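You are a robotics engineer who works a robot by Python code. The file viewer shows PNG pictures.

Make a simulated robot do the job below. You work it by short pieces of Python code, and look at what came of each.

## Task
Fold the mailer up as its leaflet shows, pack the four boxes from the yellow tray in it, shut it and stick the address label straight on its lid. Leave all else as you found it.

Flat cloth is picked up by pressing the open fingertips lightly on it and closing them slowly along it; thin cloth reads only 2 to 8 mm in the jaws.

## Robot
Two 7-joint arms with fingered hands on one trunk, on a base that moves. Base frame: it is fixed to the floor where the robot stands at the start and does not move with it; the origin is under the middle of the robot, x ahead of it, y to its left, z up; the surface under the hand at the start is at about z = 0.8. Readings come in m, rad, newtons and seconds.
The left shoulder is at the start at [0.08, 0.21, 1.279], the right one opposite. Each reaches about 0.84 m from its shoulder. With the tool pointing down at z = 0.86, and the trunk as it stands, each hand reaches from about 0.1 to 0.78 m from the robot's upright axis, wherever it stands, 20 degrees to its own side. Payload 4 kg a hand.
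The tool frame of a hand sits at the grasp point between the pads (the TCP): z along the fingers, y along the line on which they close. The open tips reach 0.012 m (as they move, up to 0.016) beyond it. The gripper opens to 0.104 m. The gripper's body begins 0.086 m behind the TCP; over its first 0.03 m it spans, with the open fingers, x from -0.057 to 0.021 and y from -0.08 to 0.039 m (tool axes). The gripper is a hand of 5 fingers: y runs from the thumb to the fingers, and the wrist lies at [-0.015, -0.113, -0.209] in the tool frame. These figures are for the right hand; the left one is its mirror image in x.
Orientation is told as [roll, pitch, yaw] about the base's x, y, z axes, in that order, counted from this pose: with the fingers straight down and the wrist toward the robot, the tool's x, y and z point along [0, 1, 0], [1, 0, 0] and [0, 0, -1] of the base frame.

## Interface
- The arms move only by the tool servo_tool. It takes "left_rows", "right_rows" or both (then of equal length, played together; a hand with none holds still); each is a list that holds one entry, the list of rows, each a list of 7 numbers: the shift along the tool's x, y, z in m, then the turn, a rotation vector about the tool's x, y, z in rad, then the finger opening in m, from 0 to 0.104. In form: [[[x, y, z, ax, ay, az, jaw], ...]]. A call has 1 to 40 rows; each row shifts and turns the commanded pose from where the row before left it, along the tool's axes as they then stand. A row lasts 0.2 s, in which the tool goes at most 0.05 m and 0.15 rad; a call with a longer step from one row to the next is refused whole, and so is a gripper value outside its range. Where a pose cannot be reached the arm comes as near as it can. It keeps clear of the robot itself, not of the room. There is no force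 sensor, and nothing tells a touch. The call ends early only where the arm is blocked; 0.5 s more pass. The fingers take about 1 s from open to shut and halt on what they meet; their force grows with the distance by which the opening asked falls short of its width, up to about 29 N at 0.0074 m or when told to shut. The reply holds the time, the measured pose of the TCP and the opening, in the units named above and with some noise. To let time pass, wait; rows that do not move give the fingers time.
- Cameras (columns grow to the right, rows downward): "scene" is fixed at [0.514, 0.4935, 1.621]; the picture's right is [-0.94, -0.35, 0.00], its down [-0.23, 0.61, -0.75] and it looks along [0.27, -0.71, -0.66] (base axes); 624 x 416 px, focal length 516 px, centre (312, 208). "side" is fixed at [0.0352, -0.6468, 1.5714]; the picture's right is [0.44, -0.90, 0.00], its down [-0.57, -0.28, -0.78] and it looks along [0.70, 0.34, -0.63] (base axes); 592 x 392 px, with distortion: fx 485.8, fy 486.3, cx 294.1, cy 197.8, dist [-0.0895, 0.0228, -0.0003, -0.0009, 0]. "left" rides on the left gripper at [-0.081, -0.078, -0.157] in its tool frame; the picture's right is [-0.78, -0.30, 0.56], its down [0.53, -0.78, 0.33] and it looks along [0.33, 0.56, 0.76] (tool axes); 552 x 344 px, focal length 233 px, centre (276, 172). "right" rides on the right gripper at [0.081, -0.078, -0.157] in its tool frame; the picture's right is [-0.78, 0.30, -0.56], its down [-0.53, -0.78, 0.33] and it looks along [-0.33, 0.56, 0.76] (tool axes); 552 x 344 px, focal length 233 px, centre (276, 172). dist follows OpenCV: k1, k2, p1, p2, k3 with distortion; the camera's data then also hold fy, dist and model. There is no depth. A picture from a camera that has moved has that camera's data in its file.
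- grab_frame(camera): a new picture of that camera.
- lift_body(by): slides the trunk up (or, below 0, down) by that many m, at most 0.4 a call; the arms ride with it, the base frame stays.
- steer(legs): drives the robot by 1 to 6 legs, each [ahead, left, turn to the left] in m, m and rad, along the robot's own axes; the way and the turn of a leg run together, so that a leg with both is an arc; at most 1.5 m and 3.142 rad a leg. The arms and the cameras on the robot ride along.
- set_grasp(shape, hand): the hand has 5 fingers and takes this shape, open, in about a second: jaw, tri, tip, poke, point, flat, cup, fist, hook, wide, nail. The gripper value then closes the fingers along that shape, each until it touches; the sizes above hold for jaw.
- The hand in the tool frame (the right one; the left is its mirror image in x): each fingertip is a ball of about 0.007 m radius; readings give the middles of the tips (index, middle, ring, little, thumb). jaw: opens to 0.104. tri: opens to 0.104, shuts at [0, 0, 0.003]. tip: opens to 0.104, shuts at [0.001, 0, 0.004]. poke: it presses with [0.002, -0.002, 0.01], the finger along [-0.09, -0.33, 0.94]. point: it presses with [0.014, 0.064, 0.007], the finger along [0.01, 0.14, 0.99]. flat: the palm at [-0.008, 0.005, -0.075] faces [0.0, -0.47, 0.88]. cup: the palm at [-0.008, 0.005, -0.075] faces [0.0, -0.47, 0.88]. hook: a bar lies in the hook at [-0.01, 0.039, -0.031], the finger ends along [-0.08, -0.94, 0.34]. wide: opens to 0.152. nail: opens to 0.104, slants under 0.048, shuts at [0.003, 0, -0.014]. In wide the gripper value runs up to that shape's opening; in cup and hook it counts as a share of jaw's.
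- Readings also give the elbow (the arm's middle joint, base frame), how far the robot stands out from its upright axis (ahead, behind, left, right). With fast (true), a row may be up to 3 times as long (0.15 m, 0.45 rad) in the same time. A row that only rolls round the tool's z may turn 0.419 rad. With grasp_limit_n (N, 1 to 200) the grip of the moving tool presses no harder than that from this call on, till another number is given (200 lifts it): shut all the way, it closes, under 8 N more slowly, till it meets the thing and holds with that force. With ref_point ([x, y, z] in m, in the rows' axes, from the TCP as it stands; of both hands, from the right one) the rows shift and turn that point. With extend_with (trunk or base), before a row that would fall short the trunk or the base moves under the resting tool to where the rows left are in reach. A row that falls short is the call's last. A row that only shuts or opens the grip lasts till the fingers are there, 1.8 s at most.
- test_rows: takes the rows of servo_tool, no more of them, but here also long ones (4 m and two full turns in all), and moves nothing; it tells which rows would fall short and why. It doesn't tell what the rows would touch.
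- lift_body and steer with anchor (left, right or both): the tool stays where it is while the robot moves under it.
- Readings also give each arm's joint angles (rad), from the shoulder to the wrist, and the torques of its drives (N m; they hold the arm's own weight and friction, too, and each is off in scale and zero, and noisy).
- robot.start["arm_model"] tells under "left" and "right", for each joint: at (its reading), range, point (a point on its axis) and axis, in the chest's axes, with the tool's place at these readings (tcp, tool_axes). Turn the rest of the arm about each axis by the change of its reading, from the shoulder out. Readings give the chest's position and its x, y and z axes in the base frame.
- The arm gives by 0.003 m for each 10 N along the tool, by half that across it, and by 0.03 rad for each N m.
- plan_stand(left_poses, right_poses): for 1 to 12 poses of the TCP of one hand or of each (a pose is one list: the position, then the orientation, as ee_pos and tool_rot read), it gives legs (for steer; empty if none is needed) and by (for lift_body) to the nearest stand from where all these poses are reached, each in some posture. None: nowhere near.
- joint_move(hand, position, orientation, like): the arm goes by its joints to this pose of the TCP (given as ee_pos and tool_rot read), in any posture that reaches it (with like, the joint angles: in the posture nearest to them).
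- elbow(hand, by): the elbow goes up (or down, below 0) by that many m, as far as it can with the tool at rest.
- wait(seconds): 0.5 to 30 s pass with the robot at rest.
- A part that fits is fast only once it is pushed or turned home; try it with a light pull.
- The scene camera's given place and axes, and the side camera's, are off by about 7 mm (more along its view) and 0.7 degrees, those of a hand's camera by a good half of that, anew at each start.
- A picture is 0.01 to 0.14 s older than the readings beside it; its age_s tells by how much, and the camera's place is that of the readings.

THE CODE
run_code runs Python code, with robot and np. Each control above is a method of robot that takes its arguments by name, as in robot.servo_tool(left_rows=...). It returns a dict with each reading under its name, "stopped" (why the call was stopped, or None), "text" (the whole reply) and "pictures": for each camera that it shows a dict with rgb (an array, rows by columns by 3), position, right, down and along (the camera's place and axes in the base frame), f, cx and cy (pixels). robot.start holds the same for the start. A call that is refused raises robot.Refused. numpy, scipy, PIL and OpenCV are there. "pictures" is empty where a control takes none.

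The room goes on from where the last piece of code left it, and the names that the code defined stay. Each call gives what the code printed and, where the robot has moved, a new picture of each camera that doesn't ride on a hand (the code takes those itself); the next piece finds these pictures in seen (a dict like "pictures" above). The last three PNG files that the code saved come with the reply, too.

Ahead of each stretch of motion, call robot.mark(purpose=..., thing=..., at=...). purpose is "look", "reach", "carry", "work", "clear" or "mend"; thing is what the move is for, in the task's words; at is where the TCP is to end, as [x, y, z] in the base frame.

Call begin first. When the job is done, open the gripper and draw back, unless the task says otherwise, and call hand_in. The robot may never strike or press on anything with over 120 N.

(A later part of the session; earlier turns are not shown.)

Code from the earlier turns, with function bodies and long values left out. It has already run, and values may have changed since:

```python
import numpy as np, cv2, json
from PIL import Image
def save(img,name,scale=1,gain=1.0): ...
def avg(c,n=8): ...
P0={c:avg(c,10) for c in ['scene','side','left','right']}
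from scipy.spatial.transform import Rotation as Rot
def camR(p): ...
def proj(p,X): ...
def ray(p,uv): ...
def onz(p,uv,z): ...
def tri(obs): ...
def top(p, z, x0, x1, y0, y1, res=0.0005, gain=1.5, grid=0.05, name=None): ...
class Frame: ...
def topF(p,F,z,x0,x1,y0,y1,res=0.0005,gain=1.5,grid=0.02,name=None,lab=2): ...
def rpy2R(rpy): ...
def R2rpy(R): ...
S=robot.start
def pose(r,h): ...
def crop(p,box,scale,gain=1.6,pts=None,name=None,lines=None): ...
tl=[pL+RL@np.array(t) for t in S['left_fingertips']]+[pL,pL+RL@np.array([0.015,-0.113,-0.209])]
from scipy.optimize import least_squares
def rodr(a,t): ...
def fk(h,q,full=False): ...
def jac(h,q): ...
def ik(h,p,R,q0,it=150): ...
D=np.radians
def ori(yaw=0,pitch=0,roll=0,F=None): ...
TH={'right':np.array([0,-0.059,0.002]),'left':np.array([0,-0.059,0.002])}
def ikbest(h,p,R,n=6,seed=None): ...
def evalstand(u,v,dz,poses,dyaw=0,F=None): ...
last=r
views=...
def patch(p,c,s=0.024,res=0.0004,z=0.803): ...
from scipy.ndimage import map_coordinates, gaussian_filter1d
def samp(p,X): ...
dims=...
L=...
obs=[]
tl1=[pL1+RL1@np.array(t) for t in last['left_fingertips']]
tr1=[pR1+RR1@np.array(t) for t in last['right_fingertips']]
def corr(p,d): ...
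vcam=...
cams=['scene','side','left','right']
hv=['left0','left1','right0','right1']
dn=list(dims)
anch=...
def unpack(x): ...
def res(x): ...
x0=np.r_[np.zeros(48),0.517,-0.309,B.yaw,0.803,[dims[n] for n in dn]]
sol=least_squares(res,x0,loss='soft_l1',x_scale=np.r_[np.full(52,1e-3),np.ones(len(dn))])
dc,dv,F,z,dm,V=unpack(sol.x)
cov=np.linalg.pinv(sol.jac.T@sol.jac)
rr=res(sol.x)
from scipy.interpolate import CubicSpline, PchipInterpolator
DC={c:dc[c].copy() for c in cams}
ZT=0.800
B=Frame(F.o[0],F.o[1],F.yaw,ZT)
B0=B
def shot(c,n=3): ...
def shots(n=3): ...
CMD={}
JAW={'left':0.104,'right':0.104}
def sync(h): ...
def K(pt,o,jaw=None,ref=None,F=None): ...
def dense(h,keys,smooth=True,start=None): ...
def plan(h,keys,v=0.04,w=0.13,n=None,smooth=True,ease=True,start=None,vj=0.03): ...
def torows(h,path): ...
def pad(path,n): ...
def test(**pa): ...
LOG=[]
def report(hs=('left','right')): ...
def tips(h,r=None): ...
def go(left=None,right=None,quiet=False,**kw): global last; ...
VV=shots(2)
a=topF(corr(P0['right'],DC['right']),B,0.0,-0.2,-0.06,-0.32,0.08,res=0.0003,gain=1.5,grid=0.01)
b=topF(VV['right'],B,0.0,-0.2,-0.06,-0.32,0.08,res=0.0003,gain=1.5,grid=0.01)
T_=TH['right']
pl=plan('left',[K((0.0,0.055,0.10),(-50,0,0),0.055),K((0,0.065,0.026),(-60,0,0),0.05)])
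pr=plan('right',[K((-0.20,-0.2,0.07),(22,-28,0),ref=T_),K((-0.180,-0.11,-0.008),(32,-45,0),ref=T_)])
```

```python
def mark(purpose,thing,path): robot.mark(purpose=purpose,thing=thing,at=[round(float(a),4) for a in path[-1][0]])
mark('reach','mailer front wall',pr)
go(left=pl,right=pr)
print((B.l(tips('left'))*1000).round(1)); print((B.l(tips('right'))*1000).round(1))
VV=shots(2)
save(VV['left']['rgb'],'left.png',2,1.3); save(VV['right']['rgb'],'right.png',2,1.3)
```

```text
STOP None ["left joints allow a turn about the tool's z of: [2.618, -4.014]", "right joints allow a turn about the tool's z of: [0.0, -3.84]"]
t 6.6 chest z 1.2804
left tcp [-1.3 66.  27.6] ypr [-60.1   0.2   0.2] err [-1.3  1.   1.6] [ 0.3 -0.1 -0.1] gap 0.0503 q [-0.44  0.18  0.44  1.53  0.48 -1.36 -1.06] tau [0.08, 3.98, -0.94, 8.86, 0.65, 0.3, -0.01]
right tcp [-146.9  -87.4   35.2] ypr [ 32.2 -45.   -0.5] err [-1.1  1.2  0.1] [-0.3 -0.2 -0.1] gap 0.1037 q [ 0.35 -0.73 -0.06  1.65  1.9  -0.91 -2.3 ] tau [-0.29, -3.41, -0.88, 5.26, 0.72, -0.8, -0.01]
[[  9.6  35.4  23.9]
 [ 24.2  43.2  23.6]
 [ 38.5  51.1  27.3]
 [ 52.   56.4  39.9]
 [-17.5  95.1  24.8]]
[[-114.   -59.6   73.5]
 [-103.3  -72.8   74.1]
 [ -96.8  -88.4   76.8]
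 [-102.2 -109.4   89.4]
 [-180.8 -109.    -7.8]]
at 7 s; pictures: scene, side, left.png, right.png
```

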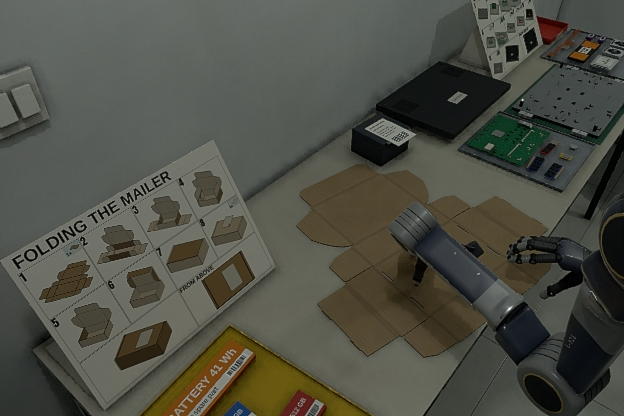

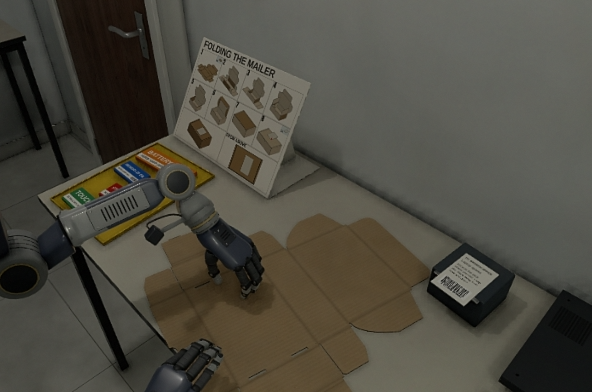

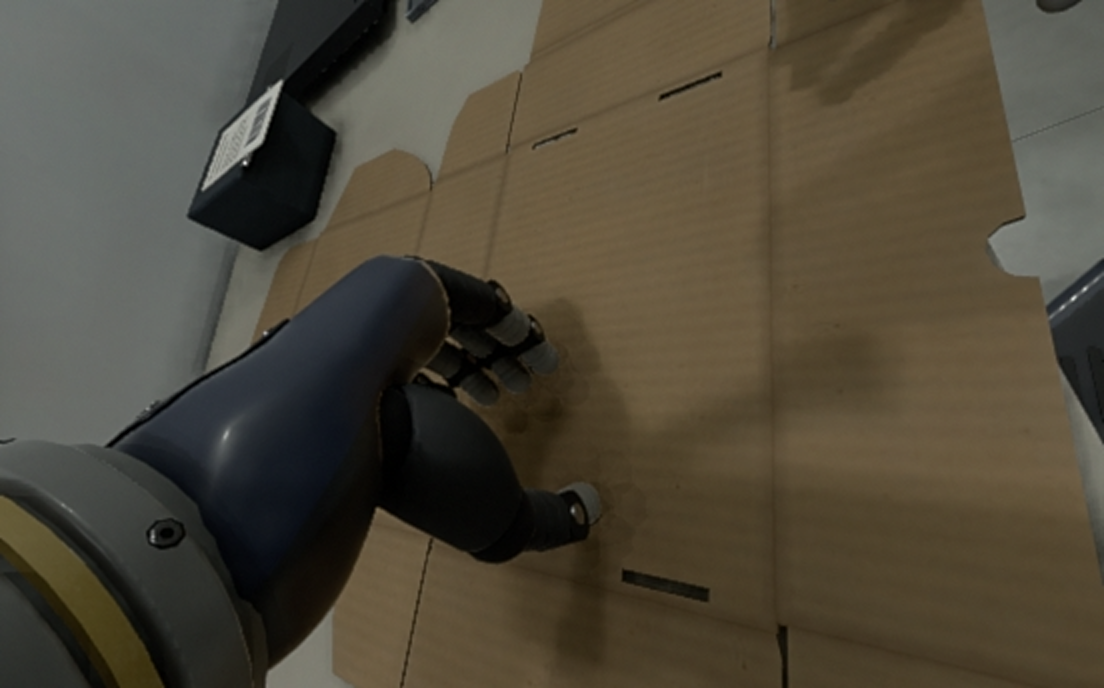

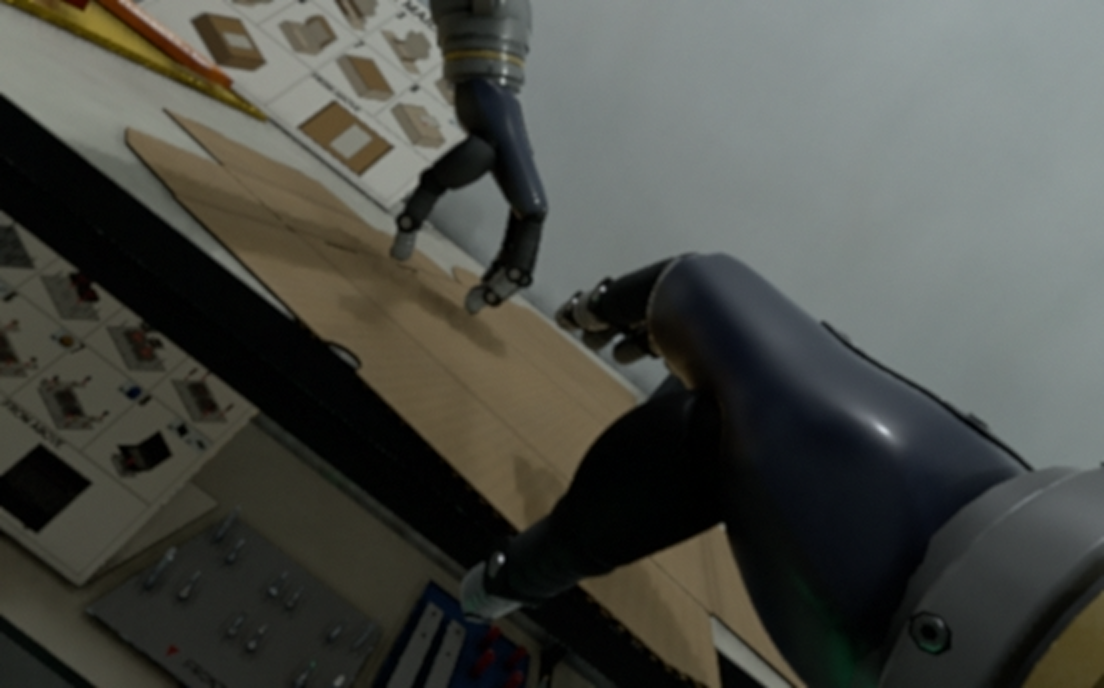

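```python
_go=go
def go(left=None,right=None,quiet=False,**kw):
    global last
    pa={h:x for h,x in (('left',left),('right',right)) if x}; n=max(len(x) for x in pa.values())
    pa={h:pad(x,n) for h,x in pa.items()}
    for i in range(0,n,40):
        args={h+'_rows':[torows(h,x[i:i+40])] for h,x in pa.items()}
        last=robot.servo_tool(**args,**kw); LOG.append({k:v for k,v in last.items() if k not in('pictures','text')})
        for h,x in pa.items():
            e=x[i:i+40]; CMD[h]=e[-1][:2]; JAW[h]=args[h+'_rows'][0][-1][6]
        extra=[l for l in last['text'].split('\n') if not l.startswith(('left_','right_','clock','trunk travel','robot x','stands out','chest','left joints allow','right joints allow'))]
        if last['stopped'] or extra: print('STOP',last['stopped'],extra)
        if last['stopped']: break
    if not quiet: print('t',last['clock'],'chest z',last['chest position'][2]); report()
    return last
pl=plan('left',[K((0,0.065,0.009),(-60,0,0))],v=0.006)
pr=plan('right',[K((-0.150,-0.092,-0.028),(32,-45,0),ref=T_)],v=0.012)
mark('reach','mailer front wall',pr)
go(left=pl,right=pr)
print((B.l(tips('left'))*1000).round(1)); print((B.l(tips('right'))*1000).round(1)); print(last['left_fingertips'])
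VV=shots(2)
save(VV['left']['rgb'],'left.png',2,1.3); save(VV['right']['rgb'],'right.png',2,1.3)
```

```text
t 8.7 chest z 1.2794
left tcp [-1.4 67.9 14.9] ypr [-60.   -0.3   0.2] err [-1.4  2.9  5.9] [-0.2 -0.4  0. ] gap 0.0499 q [-0.44  0.17  0.44  1.5   0.5  -1.32 -1.09] tau [-0.02, 2.25, -0.59, 4.52, -0.42, 0.14, -0.12]
right tcp [-116.9  -70.1   14.9] ypr [ 32.1 -45.   -0.5] err [-1.   0.6 -0.2] [-0.3 -0.2 -0.2] gap 0.099 q [ 0.39 -0.62 -0.16  1.54  1.89 -0.84 -2.33] tau [-0.29, -1.63, -0.95, 6.02, 0.75, -0.75, 0.0]
[[ 10.6  38.   11.1]
 [ 24.2  45.   11.2]
 [ 38.4  52.9  14.9]
 [ 51.8  58.4  27.5]
 [-17.7  96.9  11.8]]
[[ -83.9  -42.3   53.2]
 [ -73.2  -55.5   53.8]
 [ -66.7  -71.2   56.5]
 [ -72.1  -92.1   69.1]
 [-151.9  -91.8  -28.4]]
[[-0.0046, 0.0318, 0.004], [0.0107, 0.0325, 0.0039], [0.027, 0.0328, 0.0003], [0.0414, 0.0349, -0.0122], [0.0004, -0.0333, 0.0029]]
at 9 s; pictures: scene, side, left.png, right.png
```

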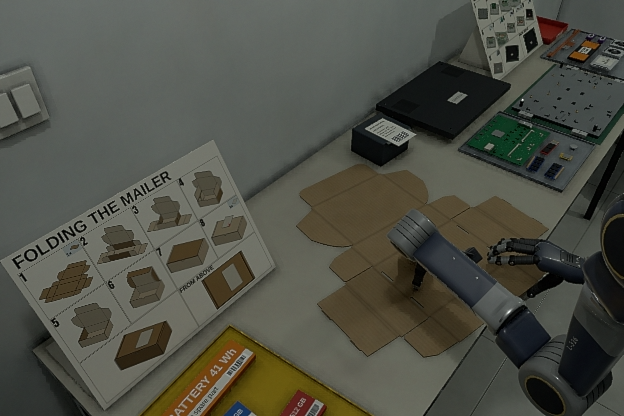

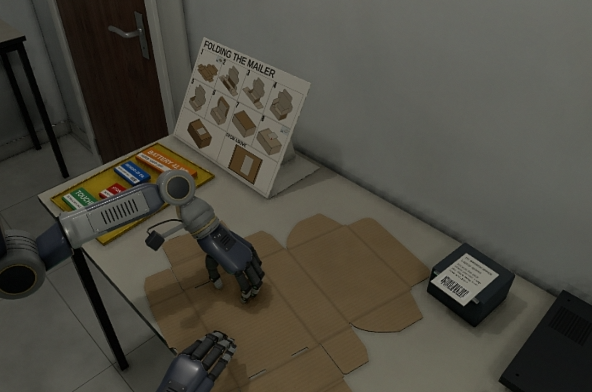

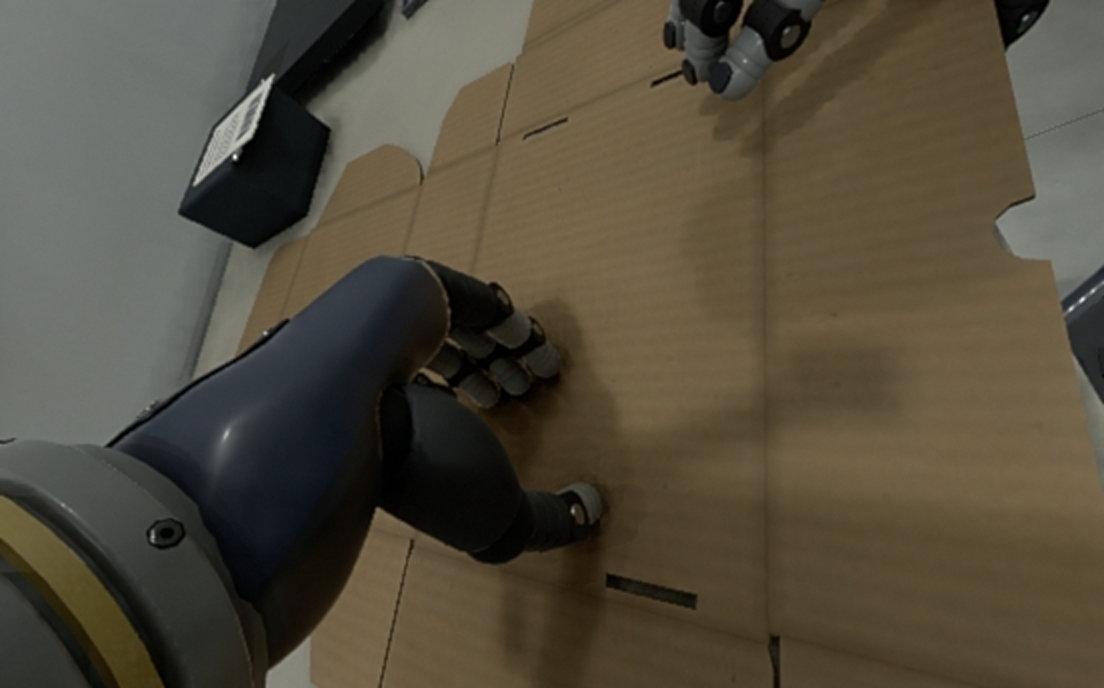

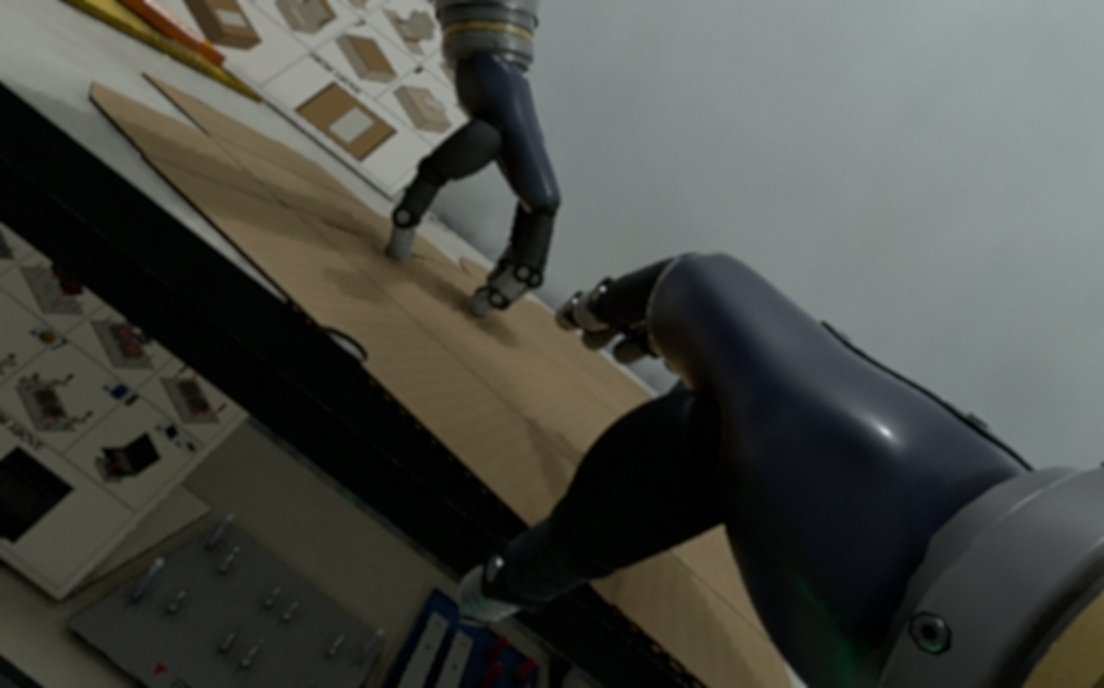

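```python
def front_tip(phi,alpha=40,s=0.027,r=0.056):
    f=D(phi); a=D(alpha); c=np.array([-0.0813,0.001])
    if phi<50:
        E=c+0.075*np.array([-np.cos(f),np.sin(f)]); s_=s-(s-0.019)*phi/50
        t=E+s_*np.array([np.sin(a),-np.cos(a)])-0.0115*np.array([np.cos(a),np.sin(a)])
    else:
        t=c+r*np.array([-np.cos(f),np.sin(f)])+(0.0115-0.002*min(1,(phi-50)/20))*np.array([-np.sin(f),-np.cos(f)])
    return t
ks=[]
for phi in range(5,106,10):
    t=front_tip(phi); k=max(0,(phi-55)/50)
    ks.append(K((t[0],-0.092,t[1]),(32+6*k,-45+12*k,0),ref=T_))
pr=plan('right',ks,v=0.014)
test(right=pr)
mark('work','mailer front wall',pr)
go(right=pr)
print((B.l(tips('right'))*1000).round(1))
VV=shots(2)
save(VV['left']['rgb'],'left.png',2,1.3); save(VV['right']['rgb'],'right.png',2,1.3)
```

```text
right 11 every row is in reach
t 11.4 chest z 1.2785
left tcp [-0.3 65.8 14.4] ypr [-60.1  -0.1   0.1] err [-0.3  0.8  5.4] [-0.  -0.2 -0.1] gap 0.0499 q [-0.44  0.17  0.43  1.5   0.49 -1.32 -1.09] tau [0.4, 1.73, -0.41, 4.14, -0.49, -0.14, -0.2]
right tcp [-38.7 -62.3  91.4] ypr [ 37.8 -32.8   0. ] err [-0.8 -0.1  0. ] [-0.1  0.2 -0.2] gap 0.0986 q [ 0.18 -0.37 -0.21  1.87  1.01 -0.69 -1.22] tau [-0.61, 0.95, -0.4, 6.34, 0.78, 0.53, -0.01]
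[[ -3.  -27.1 119.9]
 [  9.1 -39.1 119.9]
 [ 17.6 -53.6 123. ]
 [ 16.8 -73.2 138.5]
 [-76.8 -91.7  58.1]]
at 11 s; pictures: scene, side, left.png, right.png
```

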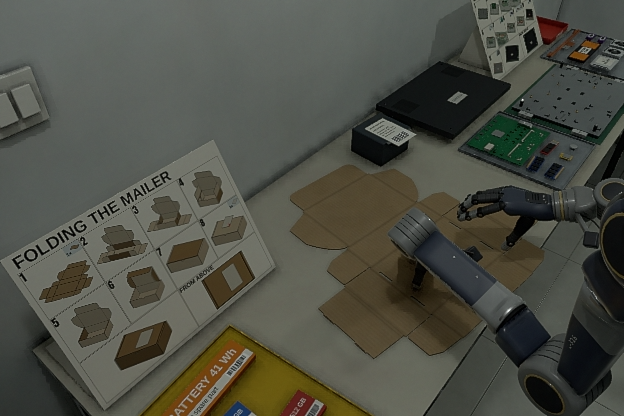

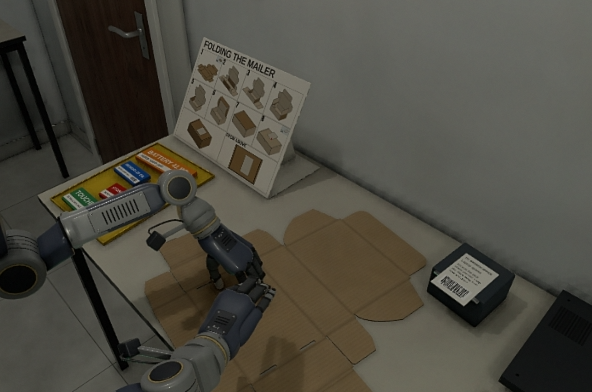

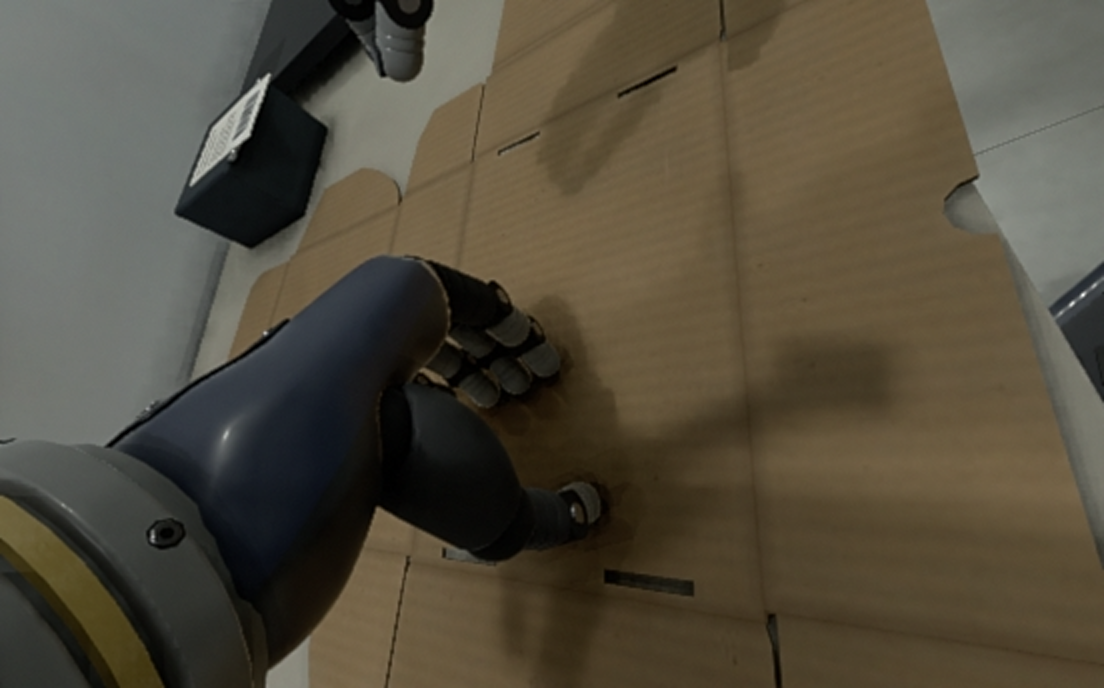

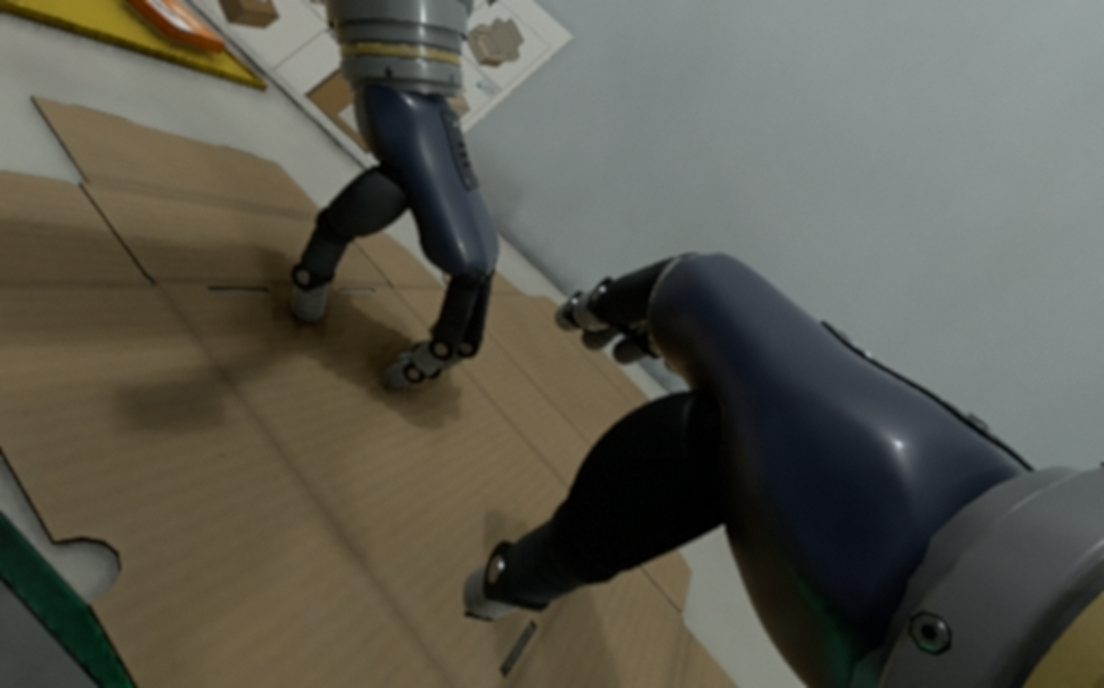

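```python
VV=shots(4)
topF(VV['side'],B,0.002,-0.2,0.42,-0.32,0.36,res=0.0006,name='a.png',gain=1.7)
topF(VV['left'],B,0.002,-0.2,0.2,-0.32,0.22,res=0.0005,name='b.png',gain=1.7)
topF(VV['scene'],B,0.002,-0.2,0.42,-0.32,0.36,res=0.0006,name='c.png',gain=1.9);
```

```text
at 11 s; pictures: a.png, b.png, c.png
```

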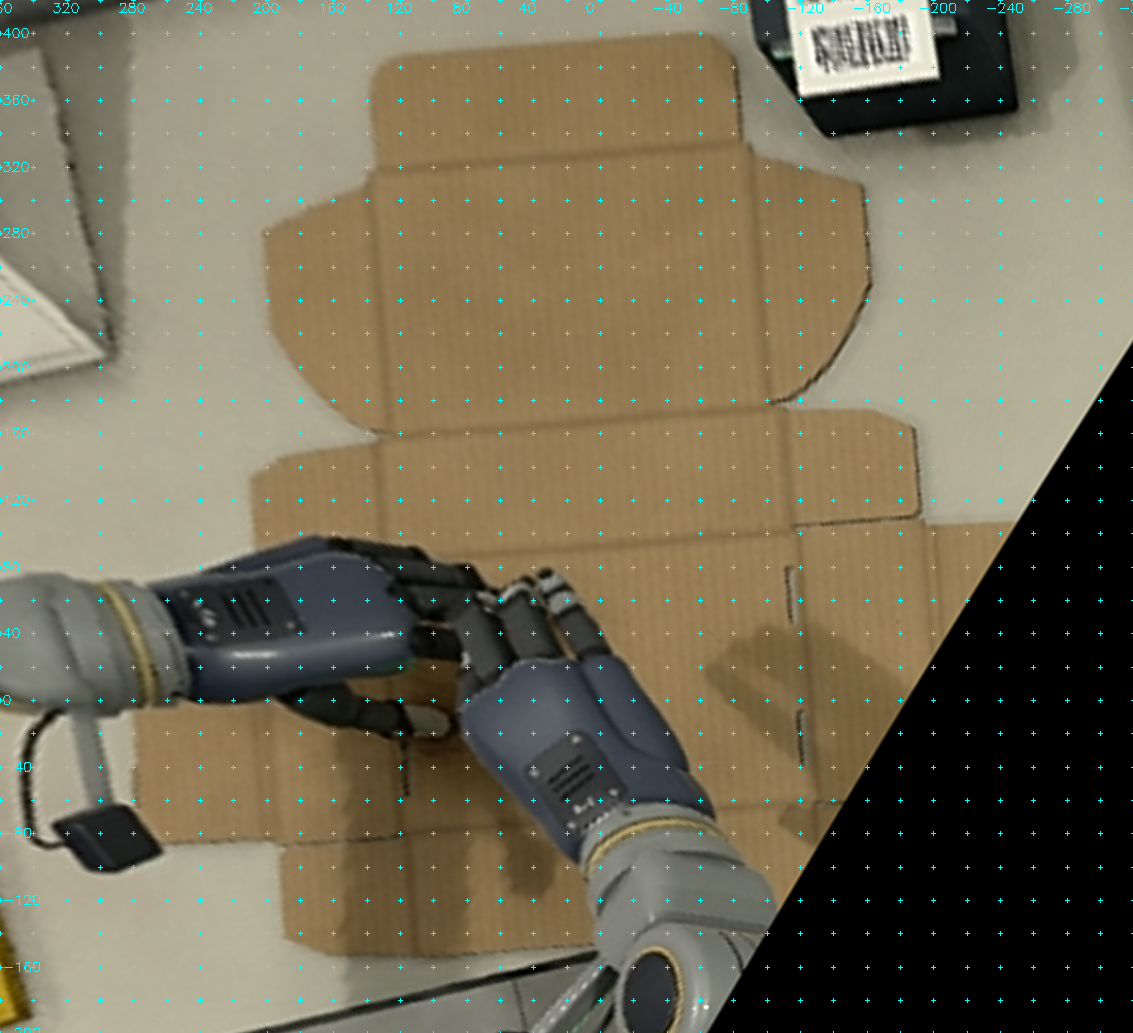

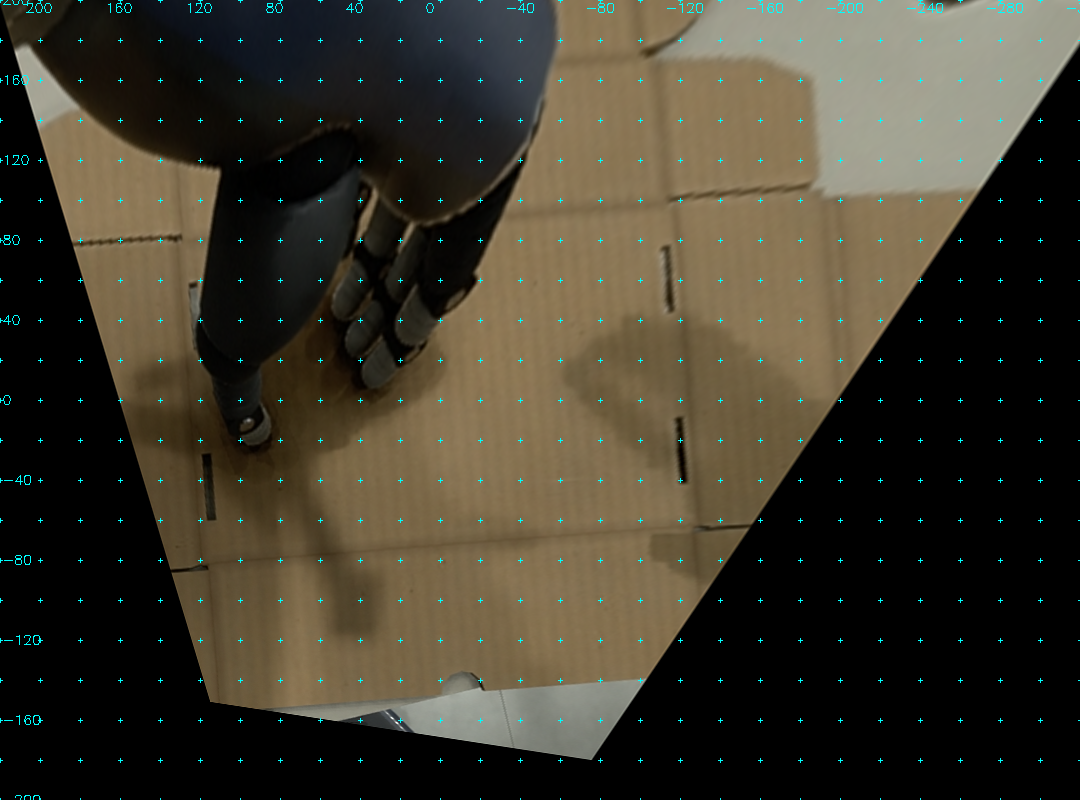

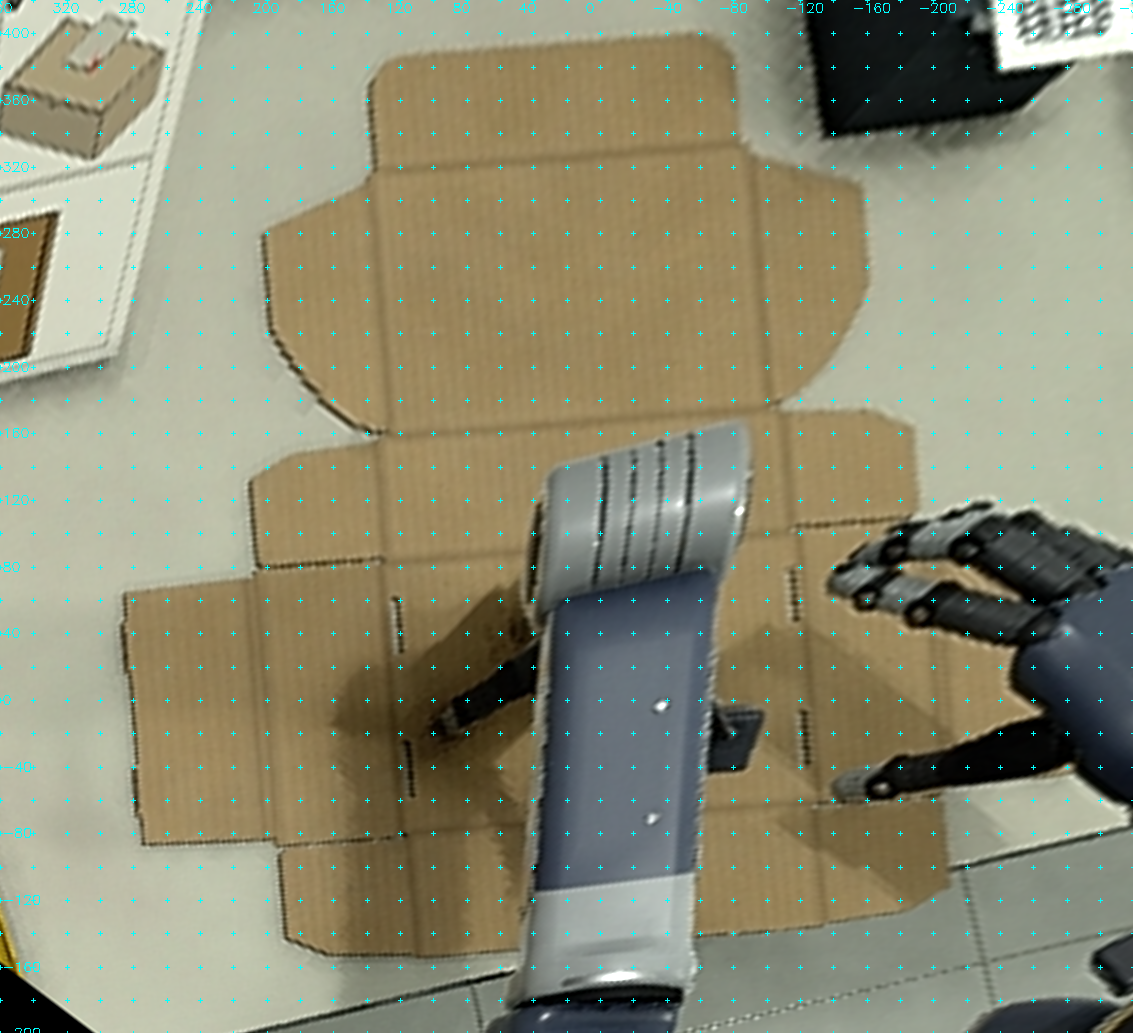

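```python
dims.update({k:float(v) for k,v in dm.items()})
def fitblank(VV,F,lines=None,z=0.002,it=3,rngd=9):
    lines=lines or [l for l in L if l[4]=='c']
    for k_ in range(it):
        O=[]
        for vn,p in VV.items():
            for ax,nm,s,(a,b),kind in lines:
                n=max(1,int(round((b-a)/25))); ed=np.linspace(a,b,n+1)
                for i in range(n):
                    t=np.linspace(ed[i],ed[i+1],25); d=np.arange(-rngd,rngd+.01,0.25)
                    T,Dd=np.meshgrid(t,d); val=s*dims[nm]+Dd
                    X=np.stack([val,T,0*T] if ax=='u' else [T,val,0*T],-1)/1000; X[...,2]=z
                    c=samp(p,F.w(X))
                    if c is None: continue
                    pr=c.mean(1); chroma=(pr[:,0]-pr[:,2])/(pr.sum(1)+1); lum=pr.sum(1)
                    if chroma.min()<0.11 or lum.min()<90: continue
                    g=gaussian_filter1d(lum,5,order=2); k=12+np.argmax(g[12:-12])
                    if k in (12,len(d)-13) or lum[k]>0.975*np.median(lum): continue
                    tm=t.mean(); X=np.array([s*dims[nm]+d[k],tm,z*1000] if ax=='u' else [tm,s*dims[nm]+d[k],z*1000])/1000
                    O.append((F.w(X),0 if ax=='u' else 1,s*dims[nm]/1000,vn))
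        f=lambda x:np.array([(Frame(*x,ZT).l(X)[i]-v)*1000 for X,i,v,_ in O])
        so=least_squares(f,[F.o[0],F.o[1],F.yaw],loss='cauchy',f_scale=0.8); F=Frame(*so.x,ZT)
    r=f(so.x); print('n',len(O),'med',np.median(np.abs(r)).round(2),'pose in B0',(B0.l(F.o)*1000).round(1),np.degrees(F.yaw-B0.yaw).round(2))
    return F
def shiftF(F,du,dv,dyaw): o=F.w([du,dv,0]); return Frame(o[0],o[1],F.yaw+D(dyaw),ZT)
B=fitblank(VV,shiftF(B0,0.009,0,4.3))
report()
Bn=shiftF(B,-0.045,0,0)
for o in [(50,-65,0),(40,-60,0),(45,-60,-10),(60,-60,-20)]:
    pr=plan('right',[K((-0.19,-0.14,0.06),(45,-45,0),ref=T_,F=Bn),K((-0.185,-0.11,-0.015),o,ref=T_,F=Bn),K((-0.135,-0.055,-0.03),o,ref=T_,F=Bn)])
    print(o, (Bn.R.T@ori(*o,F=Bn))[:,2].round(2)); test(right=pr)
```

```text
n 135 med 0.29 pose in B0 [10.9  0.5  0. ] 4.38
left tcp [-6.2 66.  14.4] ypr [-64.4  -0.1   0.1] err [-0.2  0.8  5.4] [-0.1 -0.2 -0.1] gap 0.0499 q [-0.44  0.17  0.43  1.5   0.49 -1.32 -1.09] tau [0.4, 1.73, -0.41, 4.14, -0.49, -0.14, -0.2]
right tcp [-54.2 -58.8  91.4] ypr [ 33.4 -32.8   0. ] err [-0.8 -0.1  0. ] [-0.1  0.2 -0.2] gap 0.0986 q [ 0.18 -0.37 -0.21  1.87  1.01 -0.69 -1.22] tau [-0.61, 0.95, -0.4, 6.34, 0.78, 0.53, -0.01]
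(50, -65, 0) [ 0.58  0.69 -0.42]
right 11 every row is in reach
(40, -60, 0) [ 0.66  0.56 -0.5 ]
right 10 every row is in reach
(45, -60, -10) [ 0.73  0.48 -0.49]
right 10 every row is in reach
(60, -60, -20) [ 0.7   0.53 -0.47]
right 10 every row is in reach
at 11 s; pictures: scene, side
```

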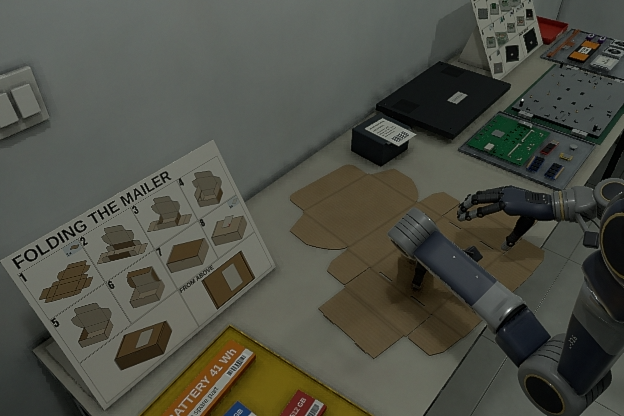

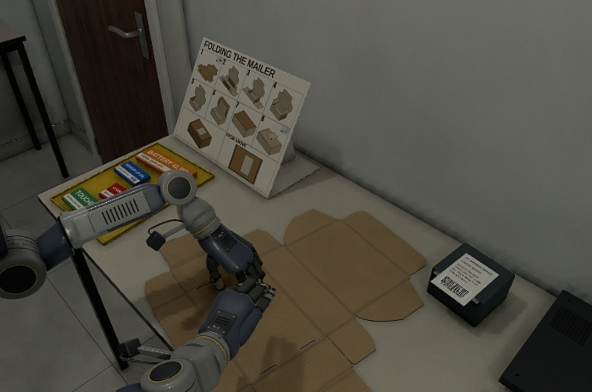

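```python
pl=plan('left',[K((-0.008,0.06,0.03),(-67,0,0),0.06),K((-0.02,0.022,0.028),(-80,0,0),0.09),K((-0.02,0.02,0.0095),(-80,0,0),0.09)],v=0.015,vj=0.012)
pr=plan('right',[K((-0.15,-0.13,0.06),(40,-42,0),ref=T_),K((-0.195,-0.115,0.0),(45,-63,0),ref=T_,F=Bn)],v=0.03)
pl+= [pl[-1]]
pl+=plan('left',[K((-0.02,0.02,0.0095),(-80,0,0),0.09,F=Bn)],v=0.012,start=pl[-1])
test(left=pl,right=pr)
mark('mend','mailer',pl)
go(left=pl,right=pr)
VV=shots(3)
print((B.l(tips('left'))*1000).round(1))
topF(VV['side'],Bn,0.002,-0.2,0.42,-0.32,0.36,res=0.0007,name='a.png',gain=1.7)
save(VV['left']['rgb'],'left.png',2,1.3); save(VV['right']['rgb'],'right.png',2,1.3)
```

```text
left 13 every row is in reach
right 8 every row is in reach
t 14.5 chest z 1.2786
left tcp [-64.1  20.   14.1] ypr [-79.9  -0.1   0.4] err [ 0.9 -0.   4.6] [ 0.  -0.4  0.1] gap 0.0894 q [-0.51  0.1   0.33  1.56  0.55 -1.38 -1.17] tau [-0.15, 1.87, -1.17, 4.93, 0.33, -0.54, -0.05]
right tcp [-222.7  -95.5   53.9] ypr [ 45.9 -63.   -0.7] err [-0.4  1.9  0.4] [-0.3 -0.2  0.2] gap 0.0986 q [ 0.25 -0.57  0.25  1.37  1.96 -1.61 -2.33] tau [-0.44, -2.66, 0.32, 4.64, 0.89, -0.83, 0.04]
[[-61.9 -26.3   9.3]
 [-44.2 -28.7  10.6]
 [-28.7 -26.5  14.3]
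 [-14.  -22.8  31.2]
 [-70.9  63.7   9.3]]
at 15 s; pictures: scene, side, a.png, left.png, right.png
```

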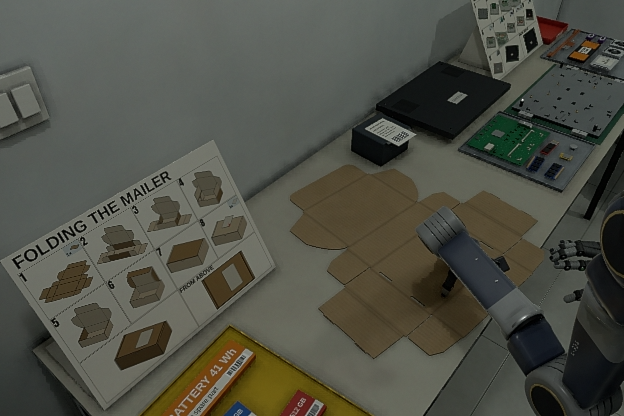

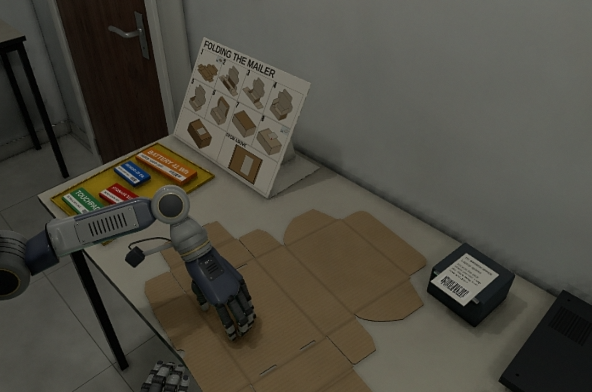

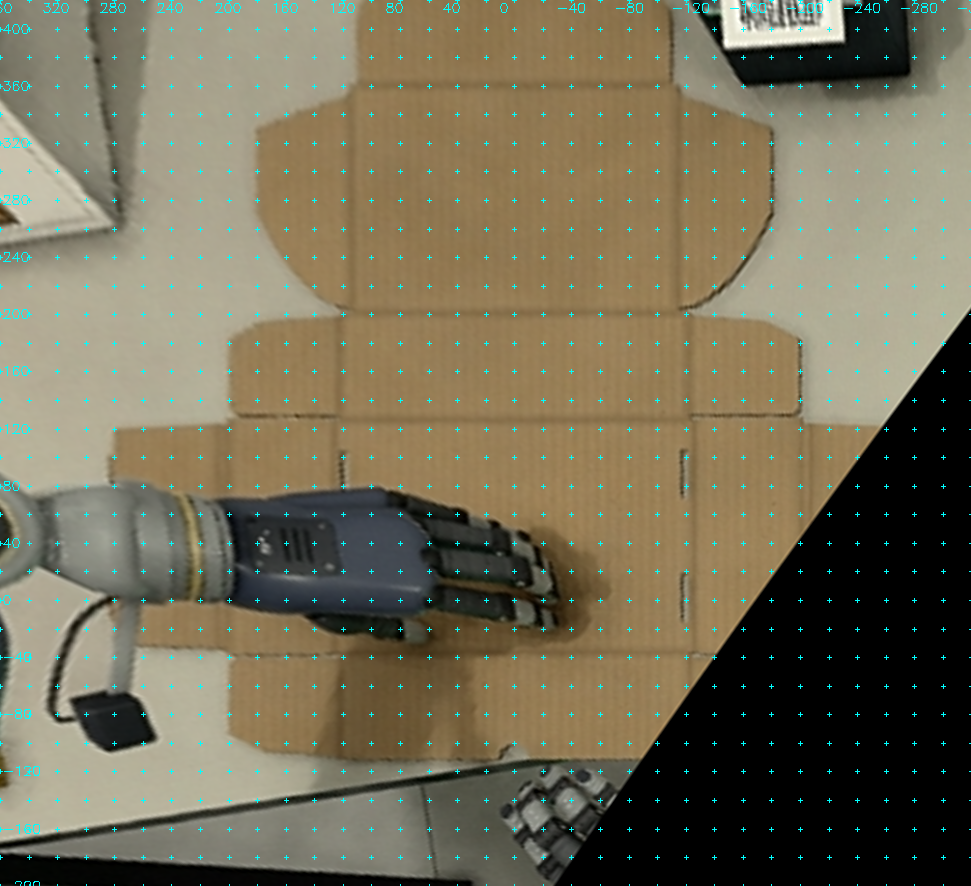

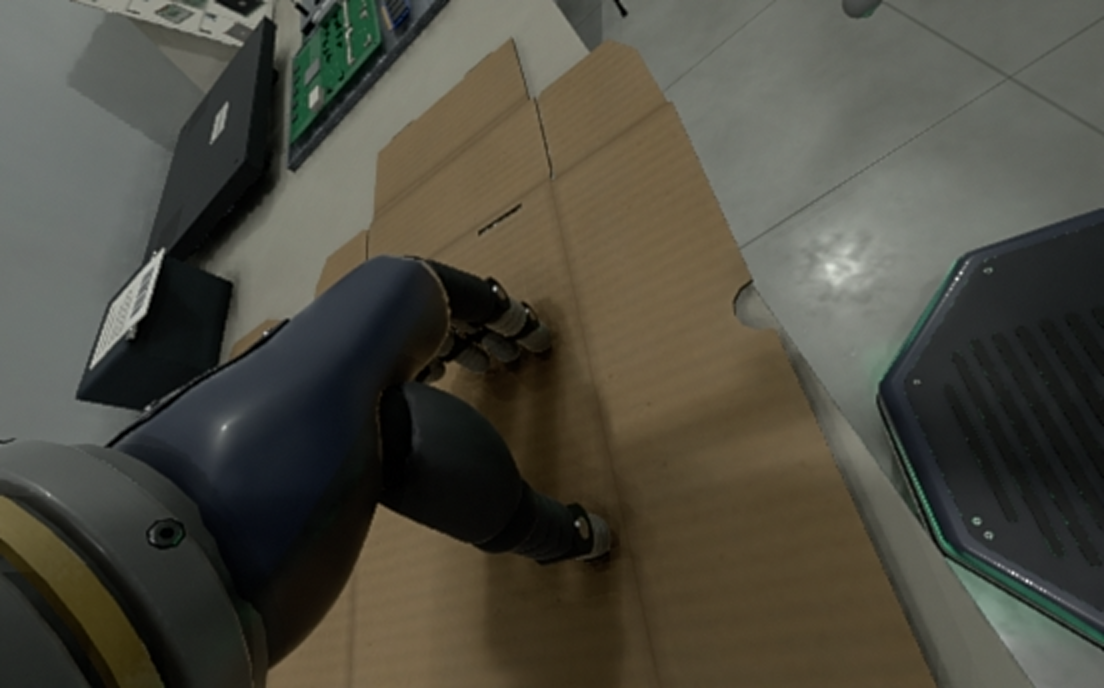

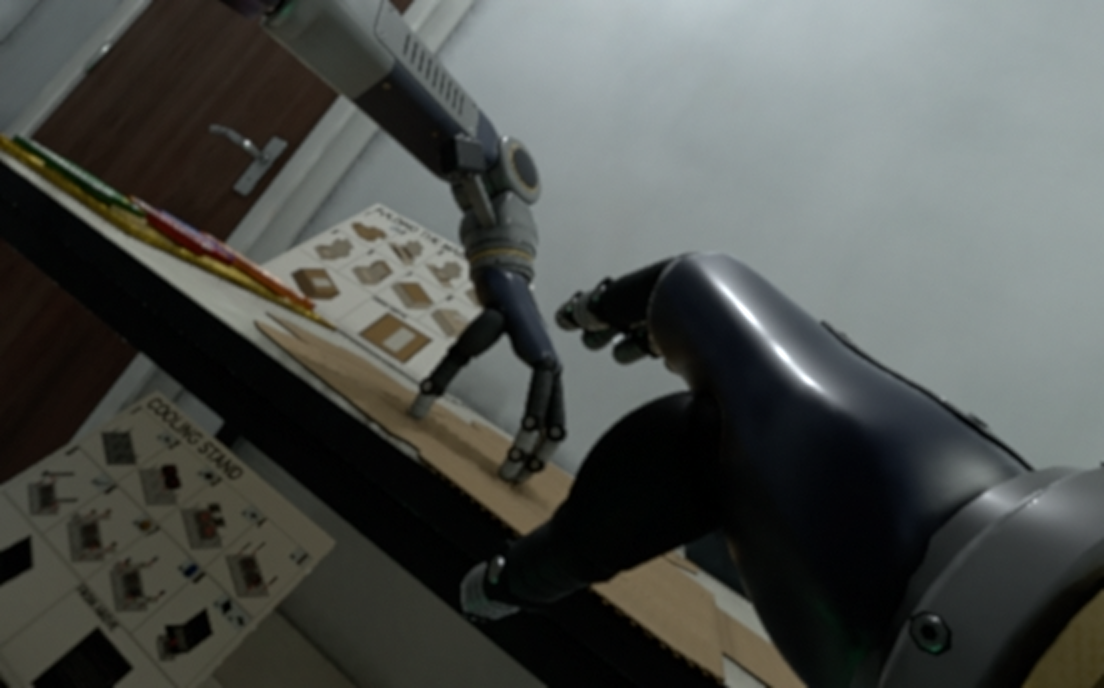

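```python
def planeview(p,o,ex,ey,xr,yr,res=0.00025,gain=1.8,grid=0.01,name=None):
    xs=np.arange(xr[0],xr[1],res); ys=np.arange(yr[0],yr[1],res)
    X,Y=np.meshgrid(xs,ys); pts=o+X[...,None]*ex+Y[...,None]*ey
    uv=proj(p,pts).astype(np.float32)-0.5
    im=cv2.remap(np.asarray(p['rgb'],np.float32),uv[...,0],uv[...,1],cv2.INTER_CUBIC)
    im=np.clip(im*gain,0,255).astype(np.uint8).copy()
    for i in range(int(np.ceil(xr[0]/grid)),int(xr[1]/grid)+1):
        c=int(round((i*grid-xr[0])/res))
        if i%2==0: cv2.putText(im,'%d'%round(i*grid*1000),(c-10,12),0,0.4,(0,255,255),1)
        for j in range(int(np.ceil(yr[0]/grid)),int(yr[1]/grid)+1):
            r=int(round((j*grid-yr[0])/res)); cv2.drawMarker(im,(c,r),(0,255,255),0,5,1)
            if j%2==0: cv2.putText(im,'%d'%round(j*grid*1000),(2,r+4),0,0.4,(0,255,255),1)
    if name: Image.fromarray(im).save(name)
    return im
pL,RL=pose(last,'left'); print(last['left_fingertips'])
planeview(VV['right'],pL-0.006*RL[:,0],RL[:,1],RL[:,2],(-0.16,0.09),(-0.24,0.03),res=0.00025,gain=2.2,name='a.png')
pL1,RL1=pose(S,'left')
planeview(corr(P0['side'],DC['side']),pL1-0.006*RL1[:,0],RL1[:,1],RL1[:,2],(-0.16,0.09),(-0.24,0.03),res=0.00025,gain=2.4,name='b.png');
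```

```text
[[-0.006, 0.0459, 0.0048], [0.011, 0.0514, 0.0036], [0.0267, 0.052, 0.0], [0.0419, 0.0509, -0.0168], [0.001, -0.0443, 0.0048]]
at 15 s; pictures: a.png, b.png
```

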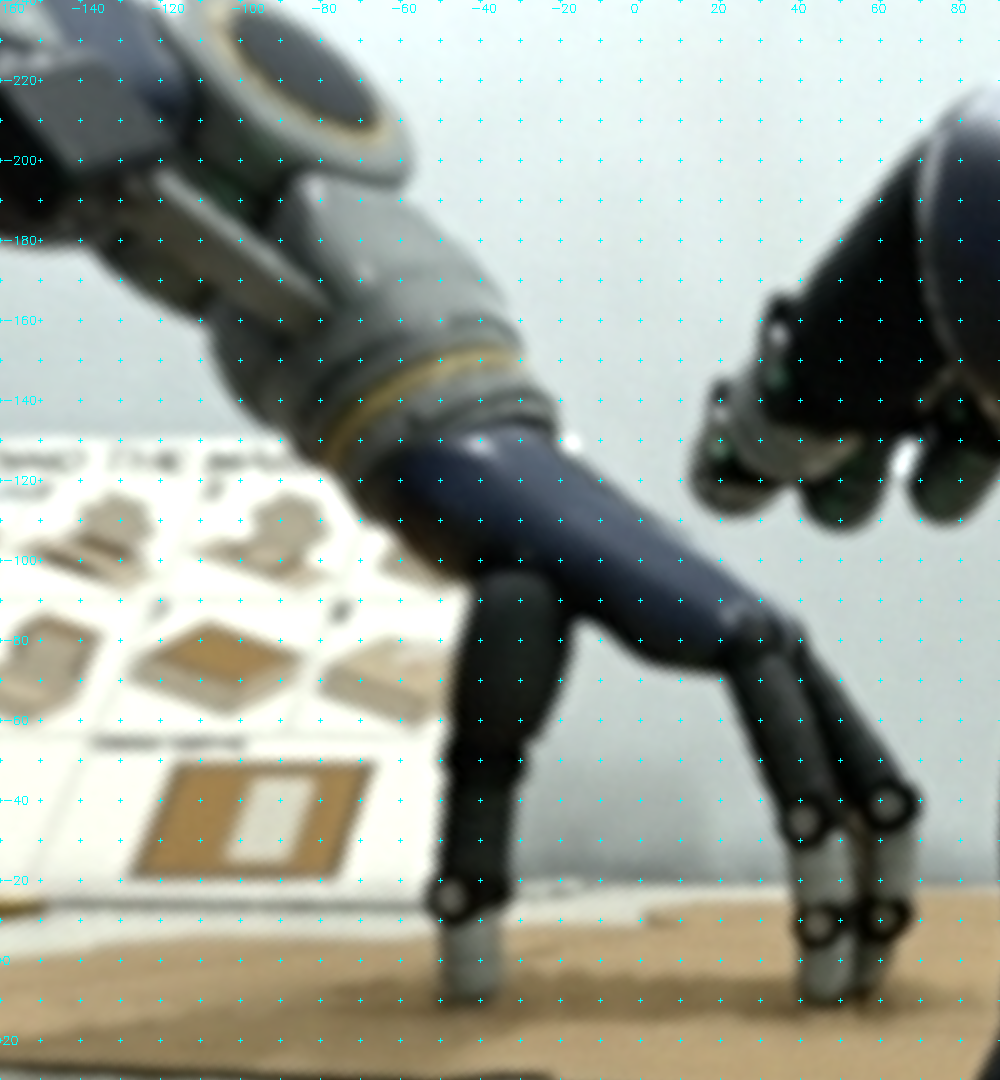

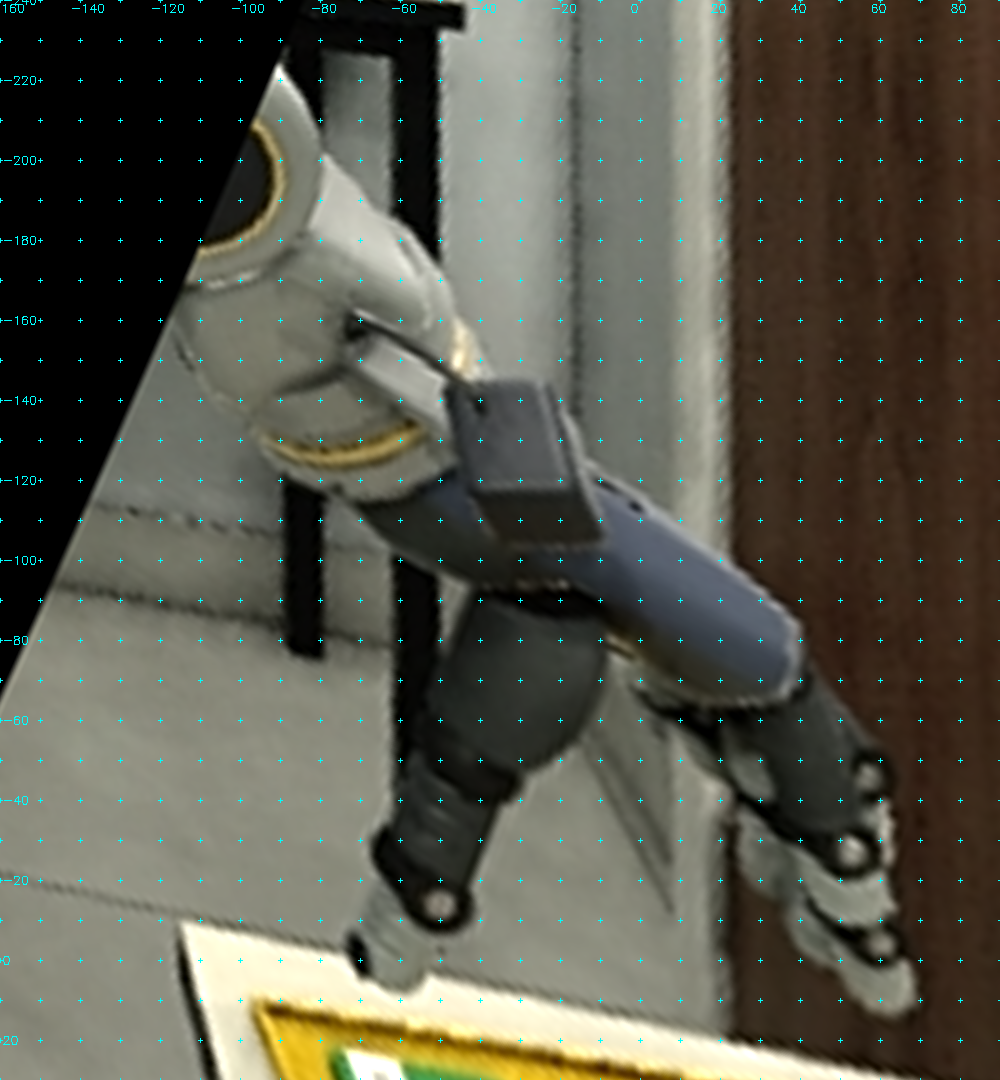

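```python
B=fitblank(VV,B)
E0=B.l(B0.w([-0.148,0,0])); E1=B.l(B0.w([-0.1025,-0.2,0]))
edge=lambda v:E0[0]+(E1[0]-E0[0])*(v-E0[1])/(E1[1]-E0[1])
print([(v,round(edge(v)*1000,1)) for v in (0,-0.09,-0.11,-0.12,-0.2,-0.28,0.28)])
topF(VV['left'],B,0.001,-0.2,-0.04,-0.3,0.05,res=0.0003,name='a.png',gain=1.7,grid=0.01)
T5=np.array([0,-0.0333,0.003])
for o in [(45,-70,0),(35,-70,0),(30,-65,0),(25,-70,0)]:
    pr=plan('right',[K((-0.185,-0.128,-0.008),o,0.05,ref=T5),K((-0.150,-0.108,-0.018),o,ref=T5)])
    print(o, (B.R.T@ori(*o,F=B))[:,2].round(2)); test(right=pr)
```

```text
n 103 med 0.25 pose in B0 [10.8  0.2  0. ] 4.4
[(0, np.float64(-156.6)), (-0.09, np.float64(-143.3)), (-0.11, np.float64(-140.3)), (-0.12, np.float64(-138.8)), (-0.2, np.float64(-127.0)), (-0.28, np.float64(-115.1)), (0.28, np.float64(-198.0))]
(45, -70, 0) [ 0.66  0.66 -0.34]
right 4 every row is in reach
(35, -70, 0) [ 0.77  0.54 -0.34]
right 5 every row is in reach
(30, -65, 0) [ 0.78  0.45 -0.42]
right 5 every row is in reach
(25, -70, 0) [ 0.85  0.4  -0.34]
right 6 every row is in reach
at 15 s; pictures: scene, side, a.png
```

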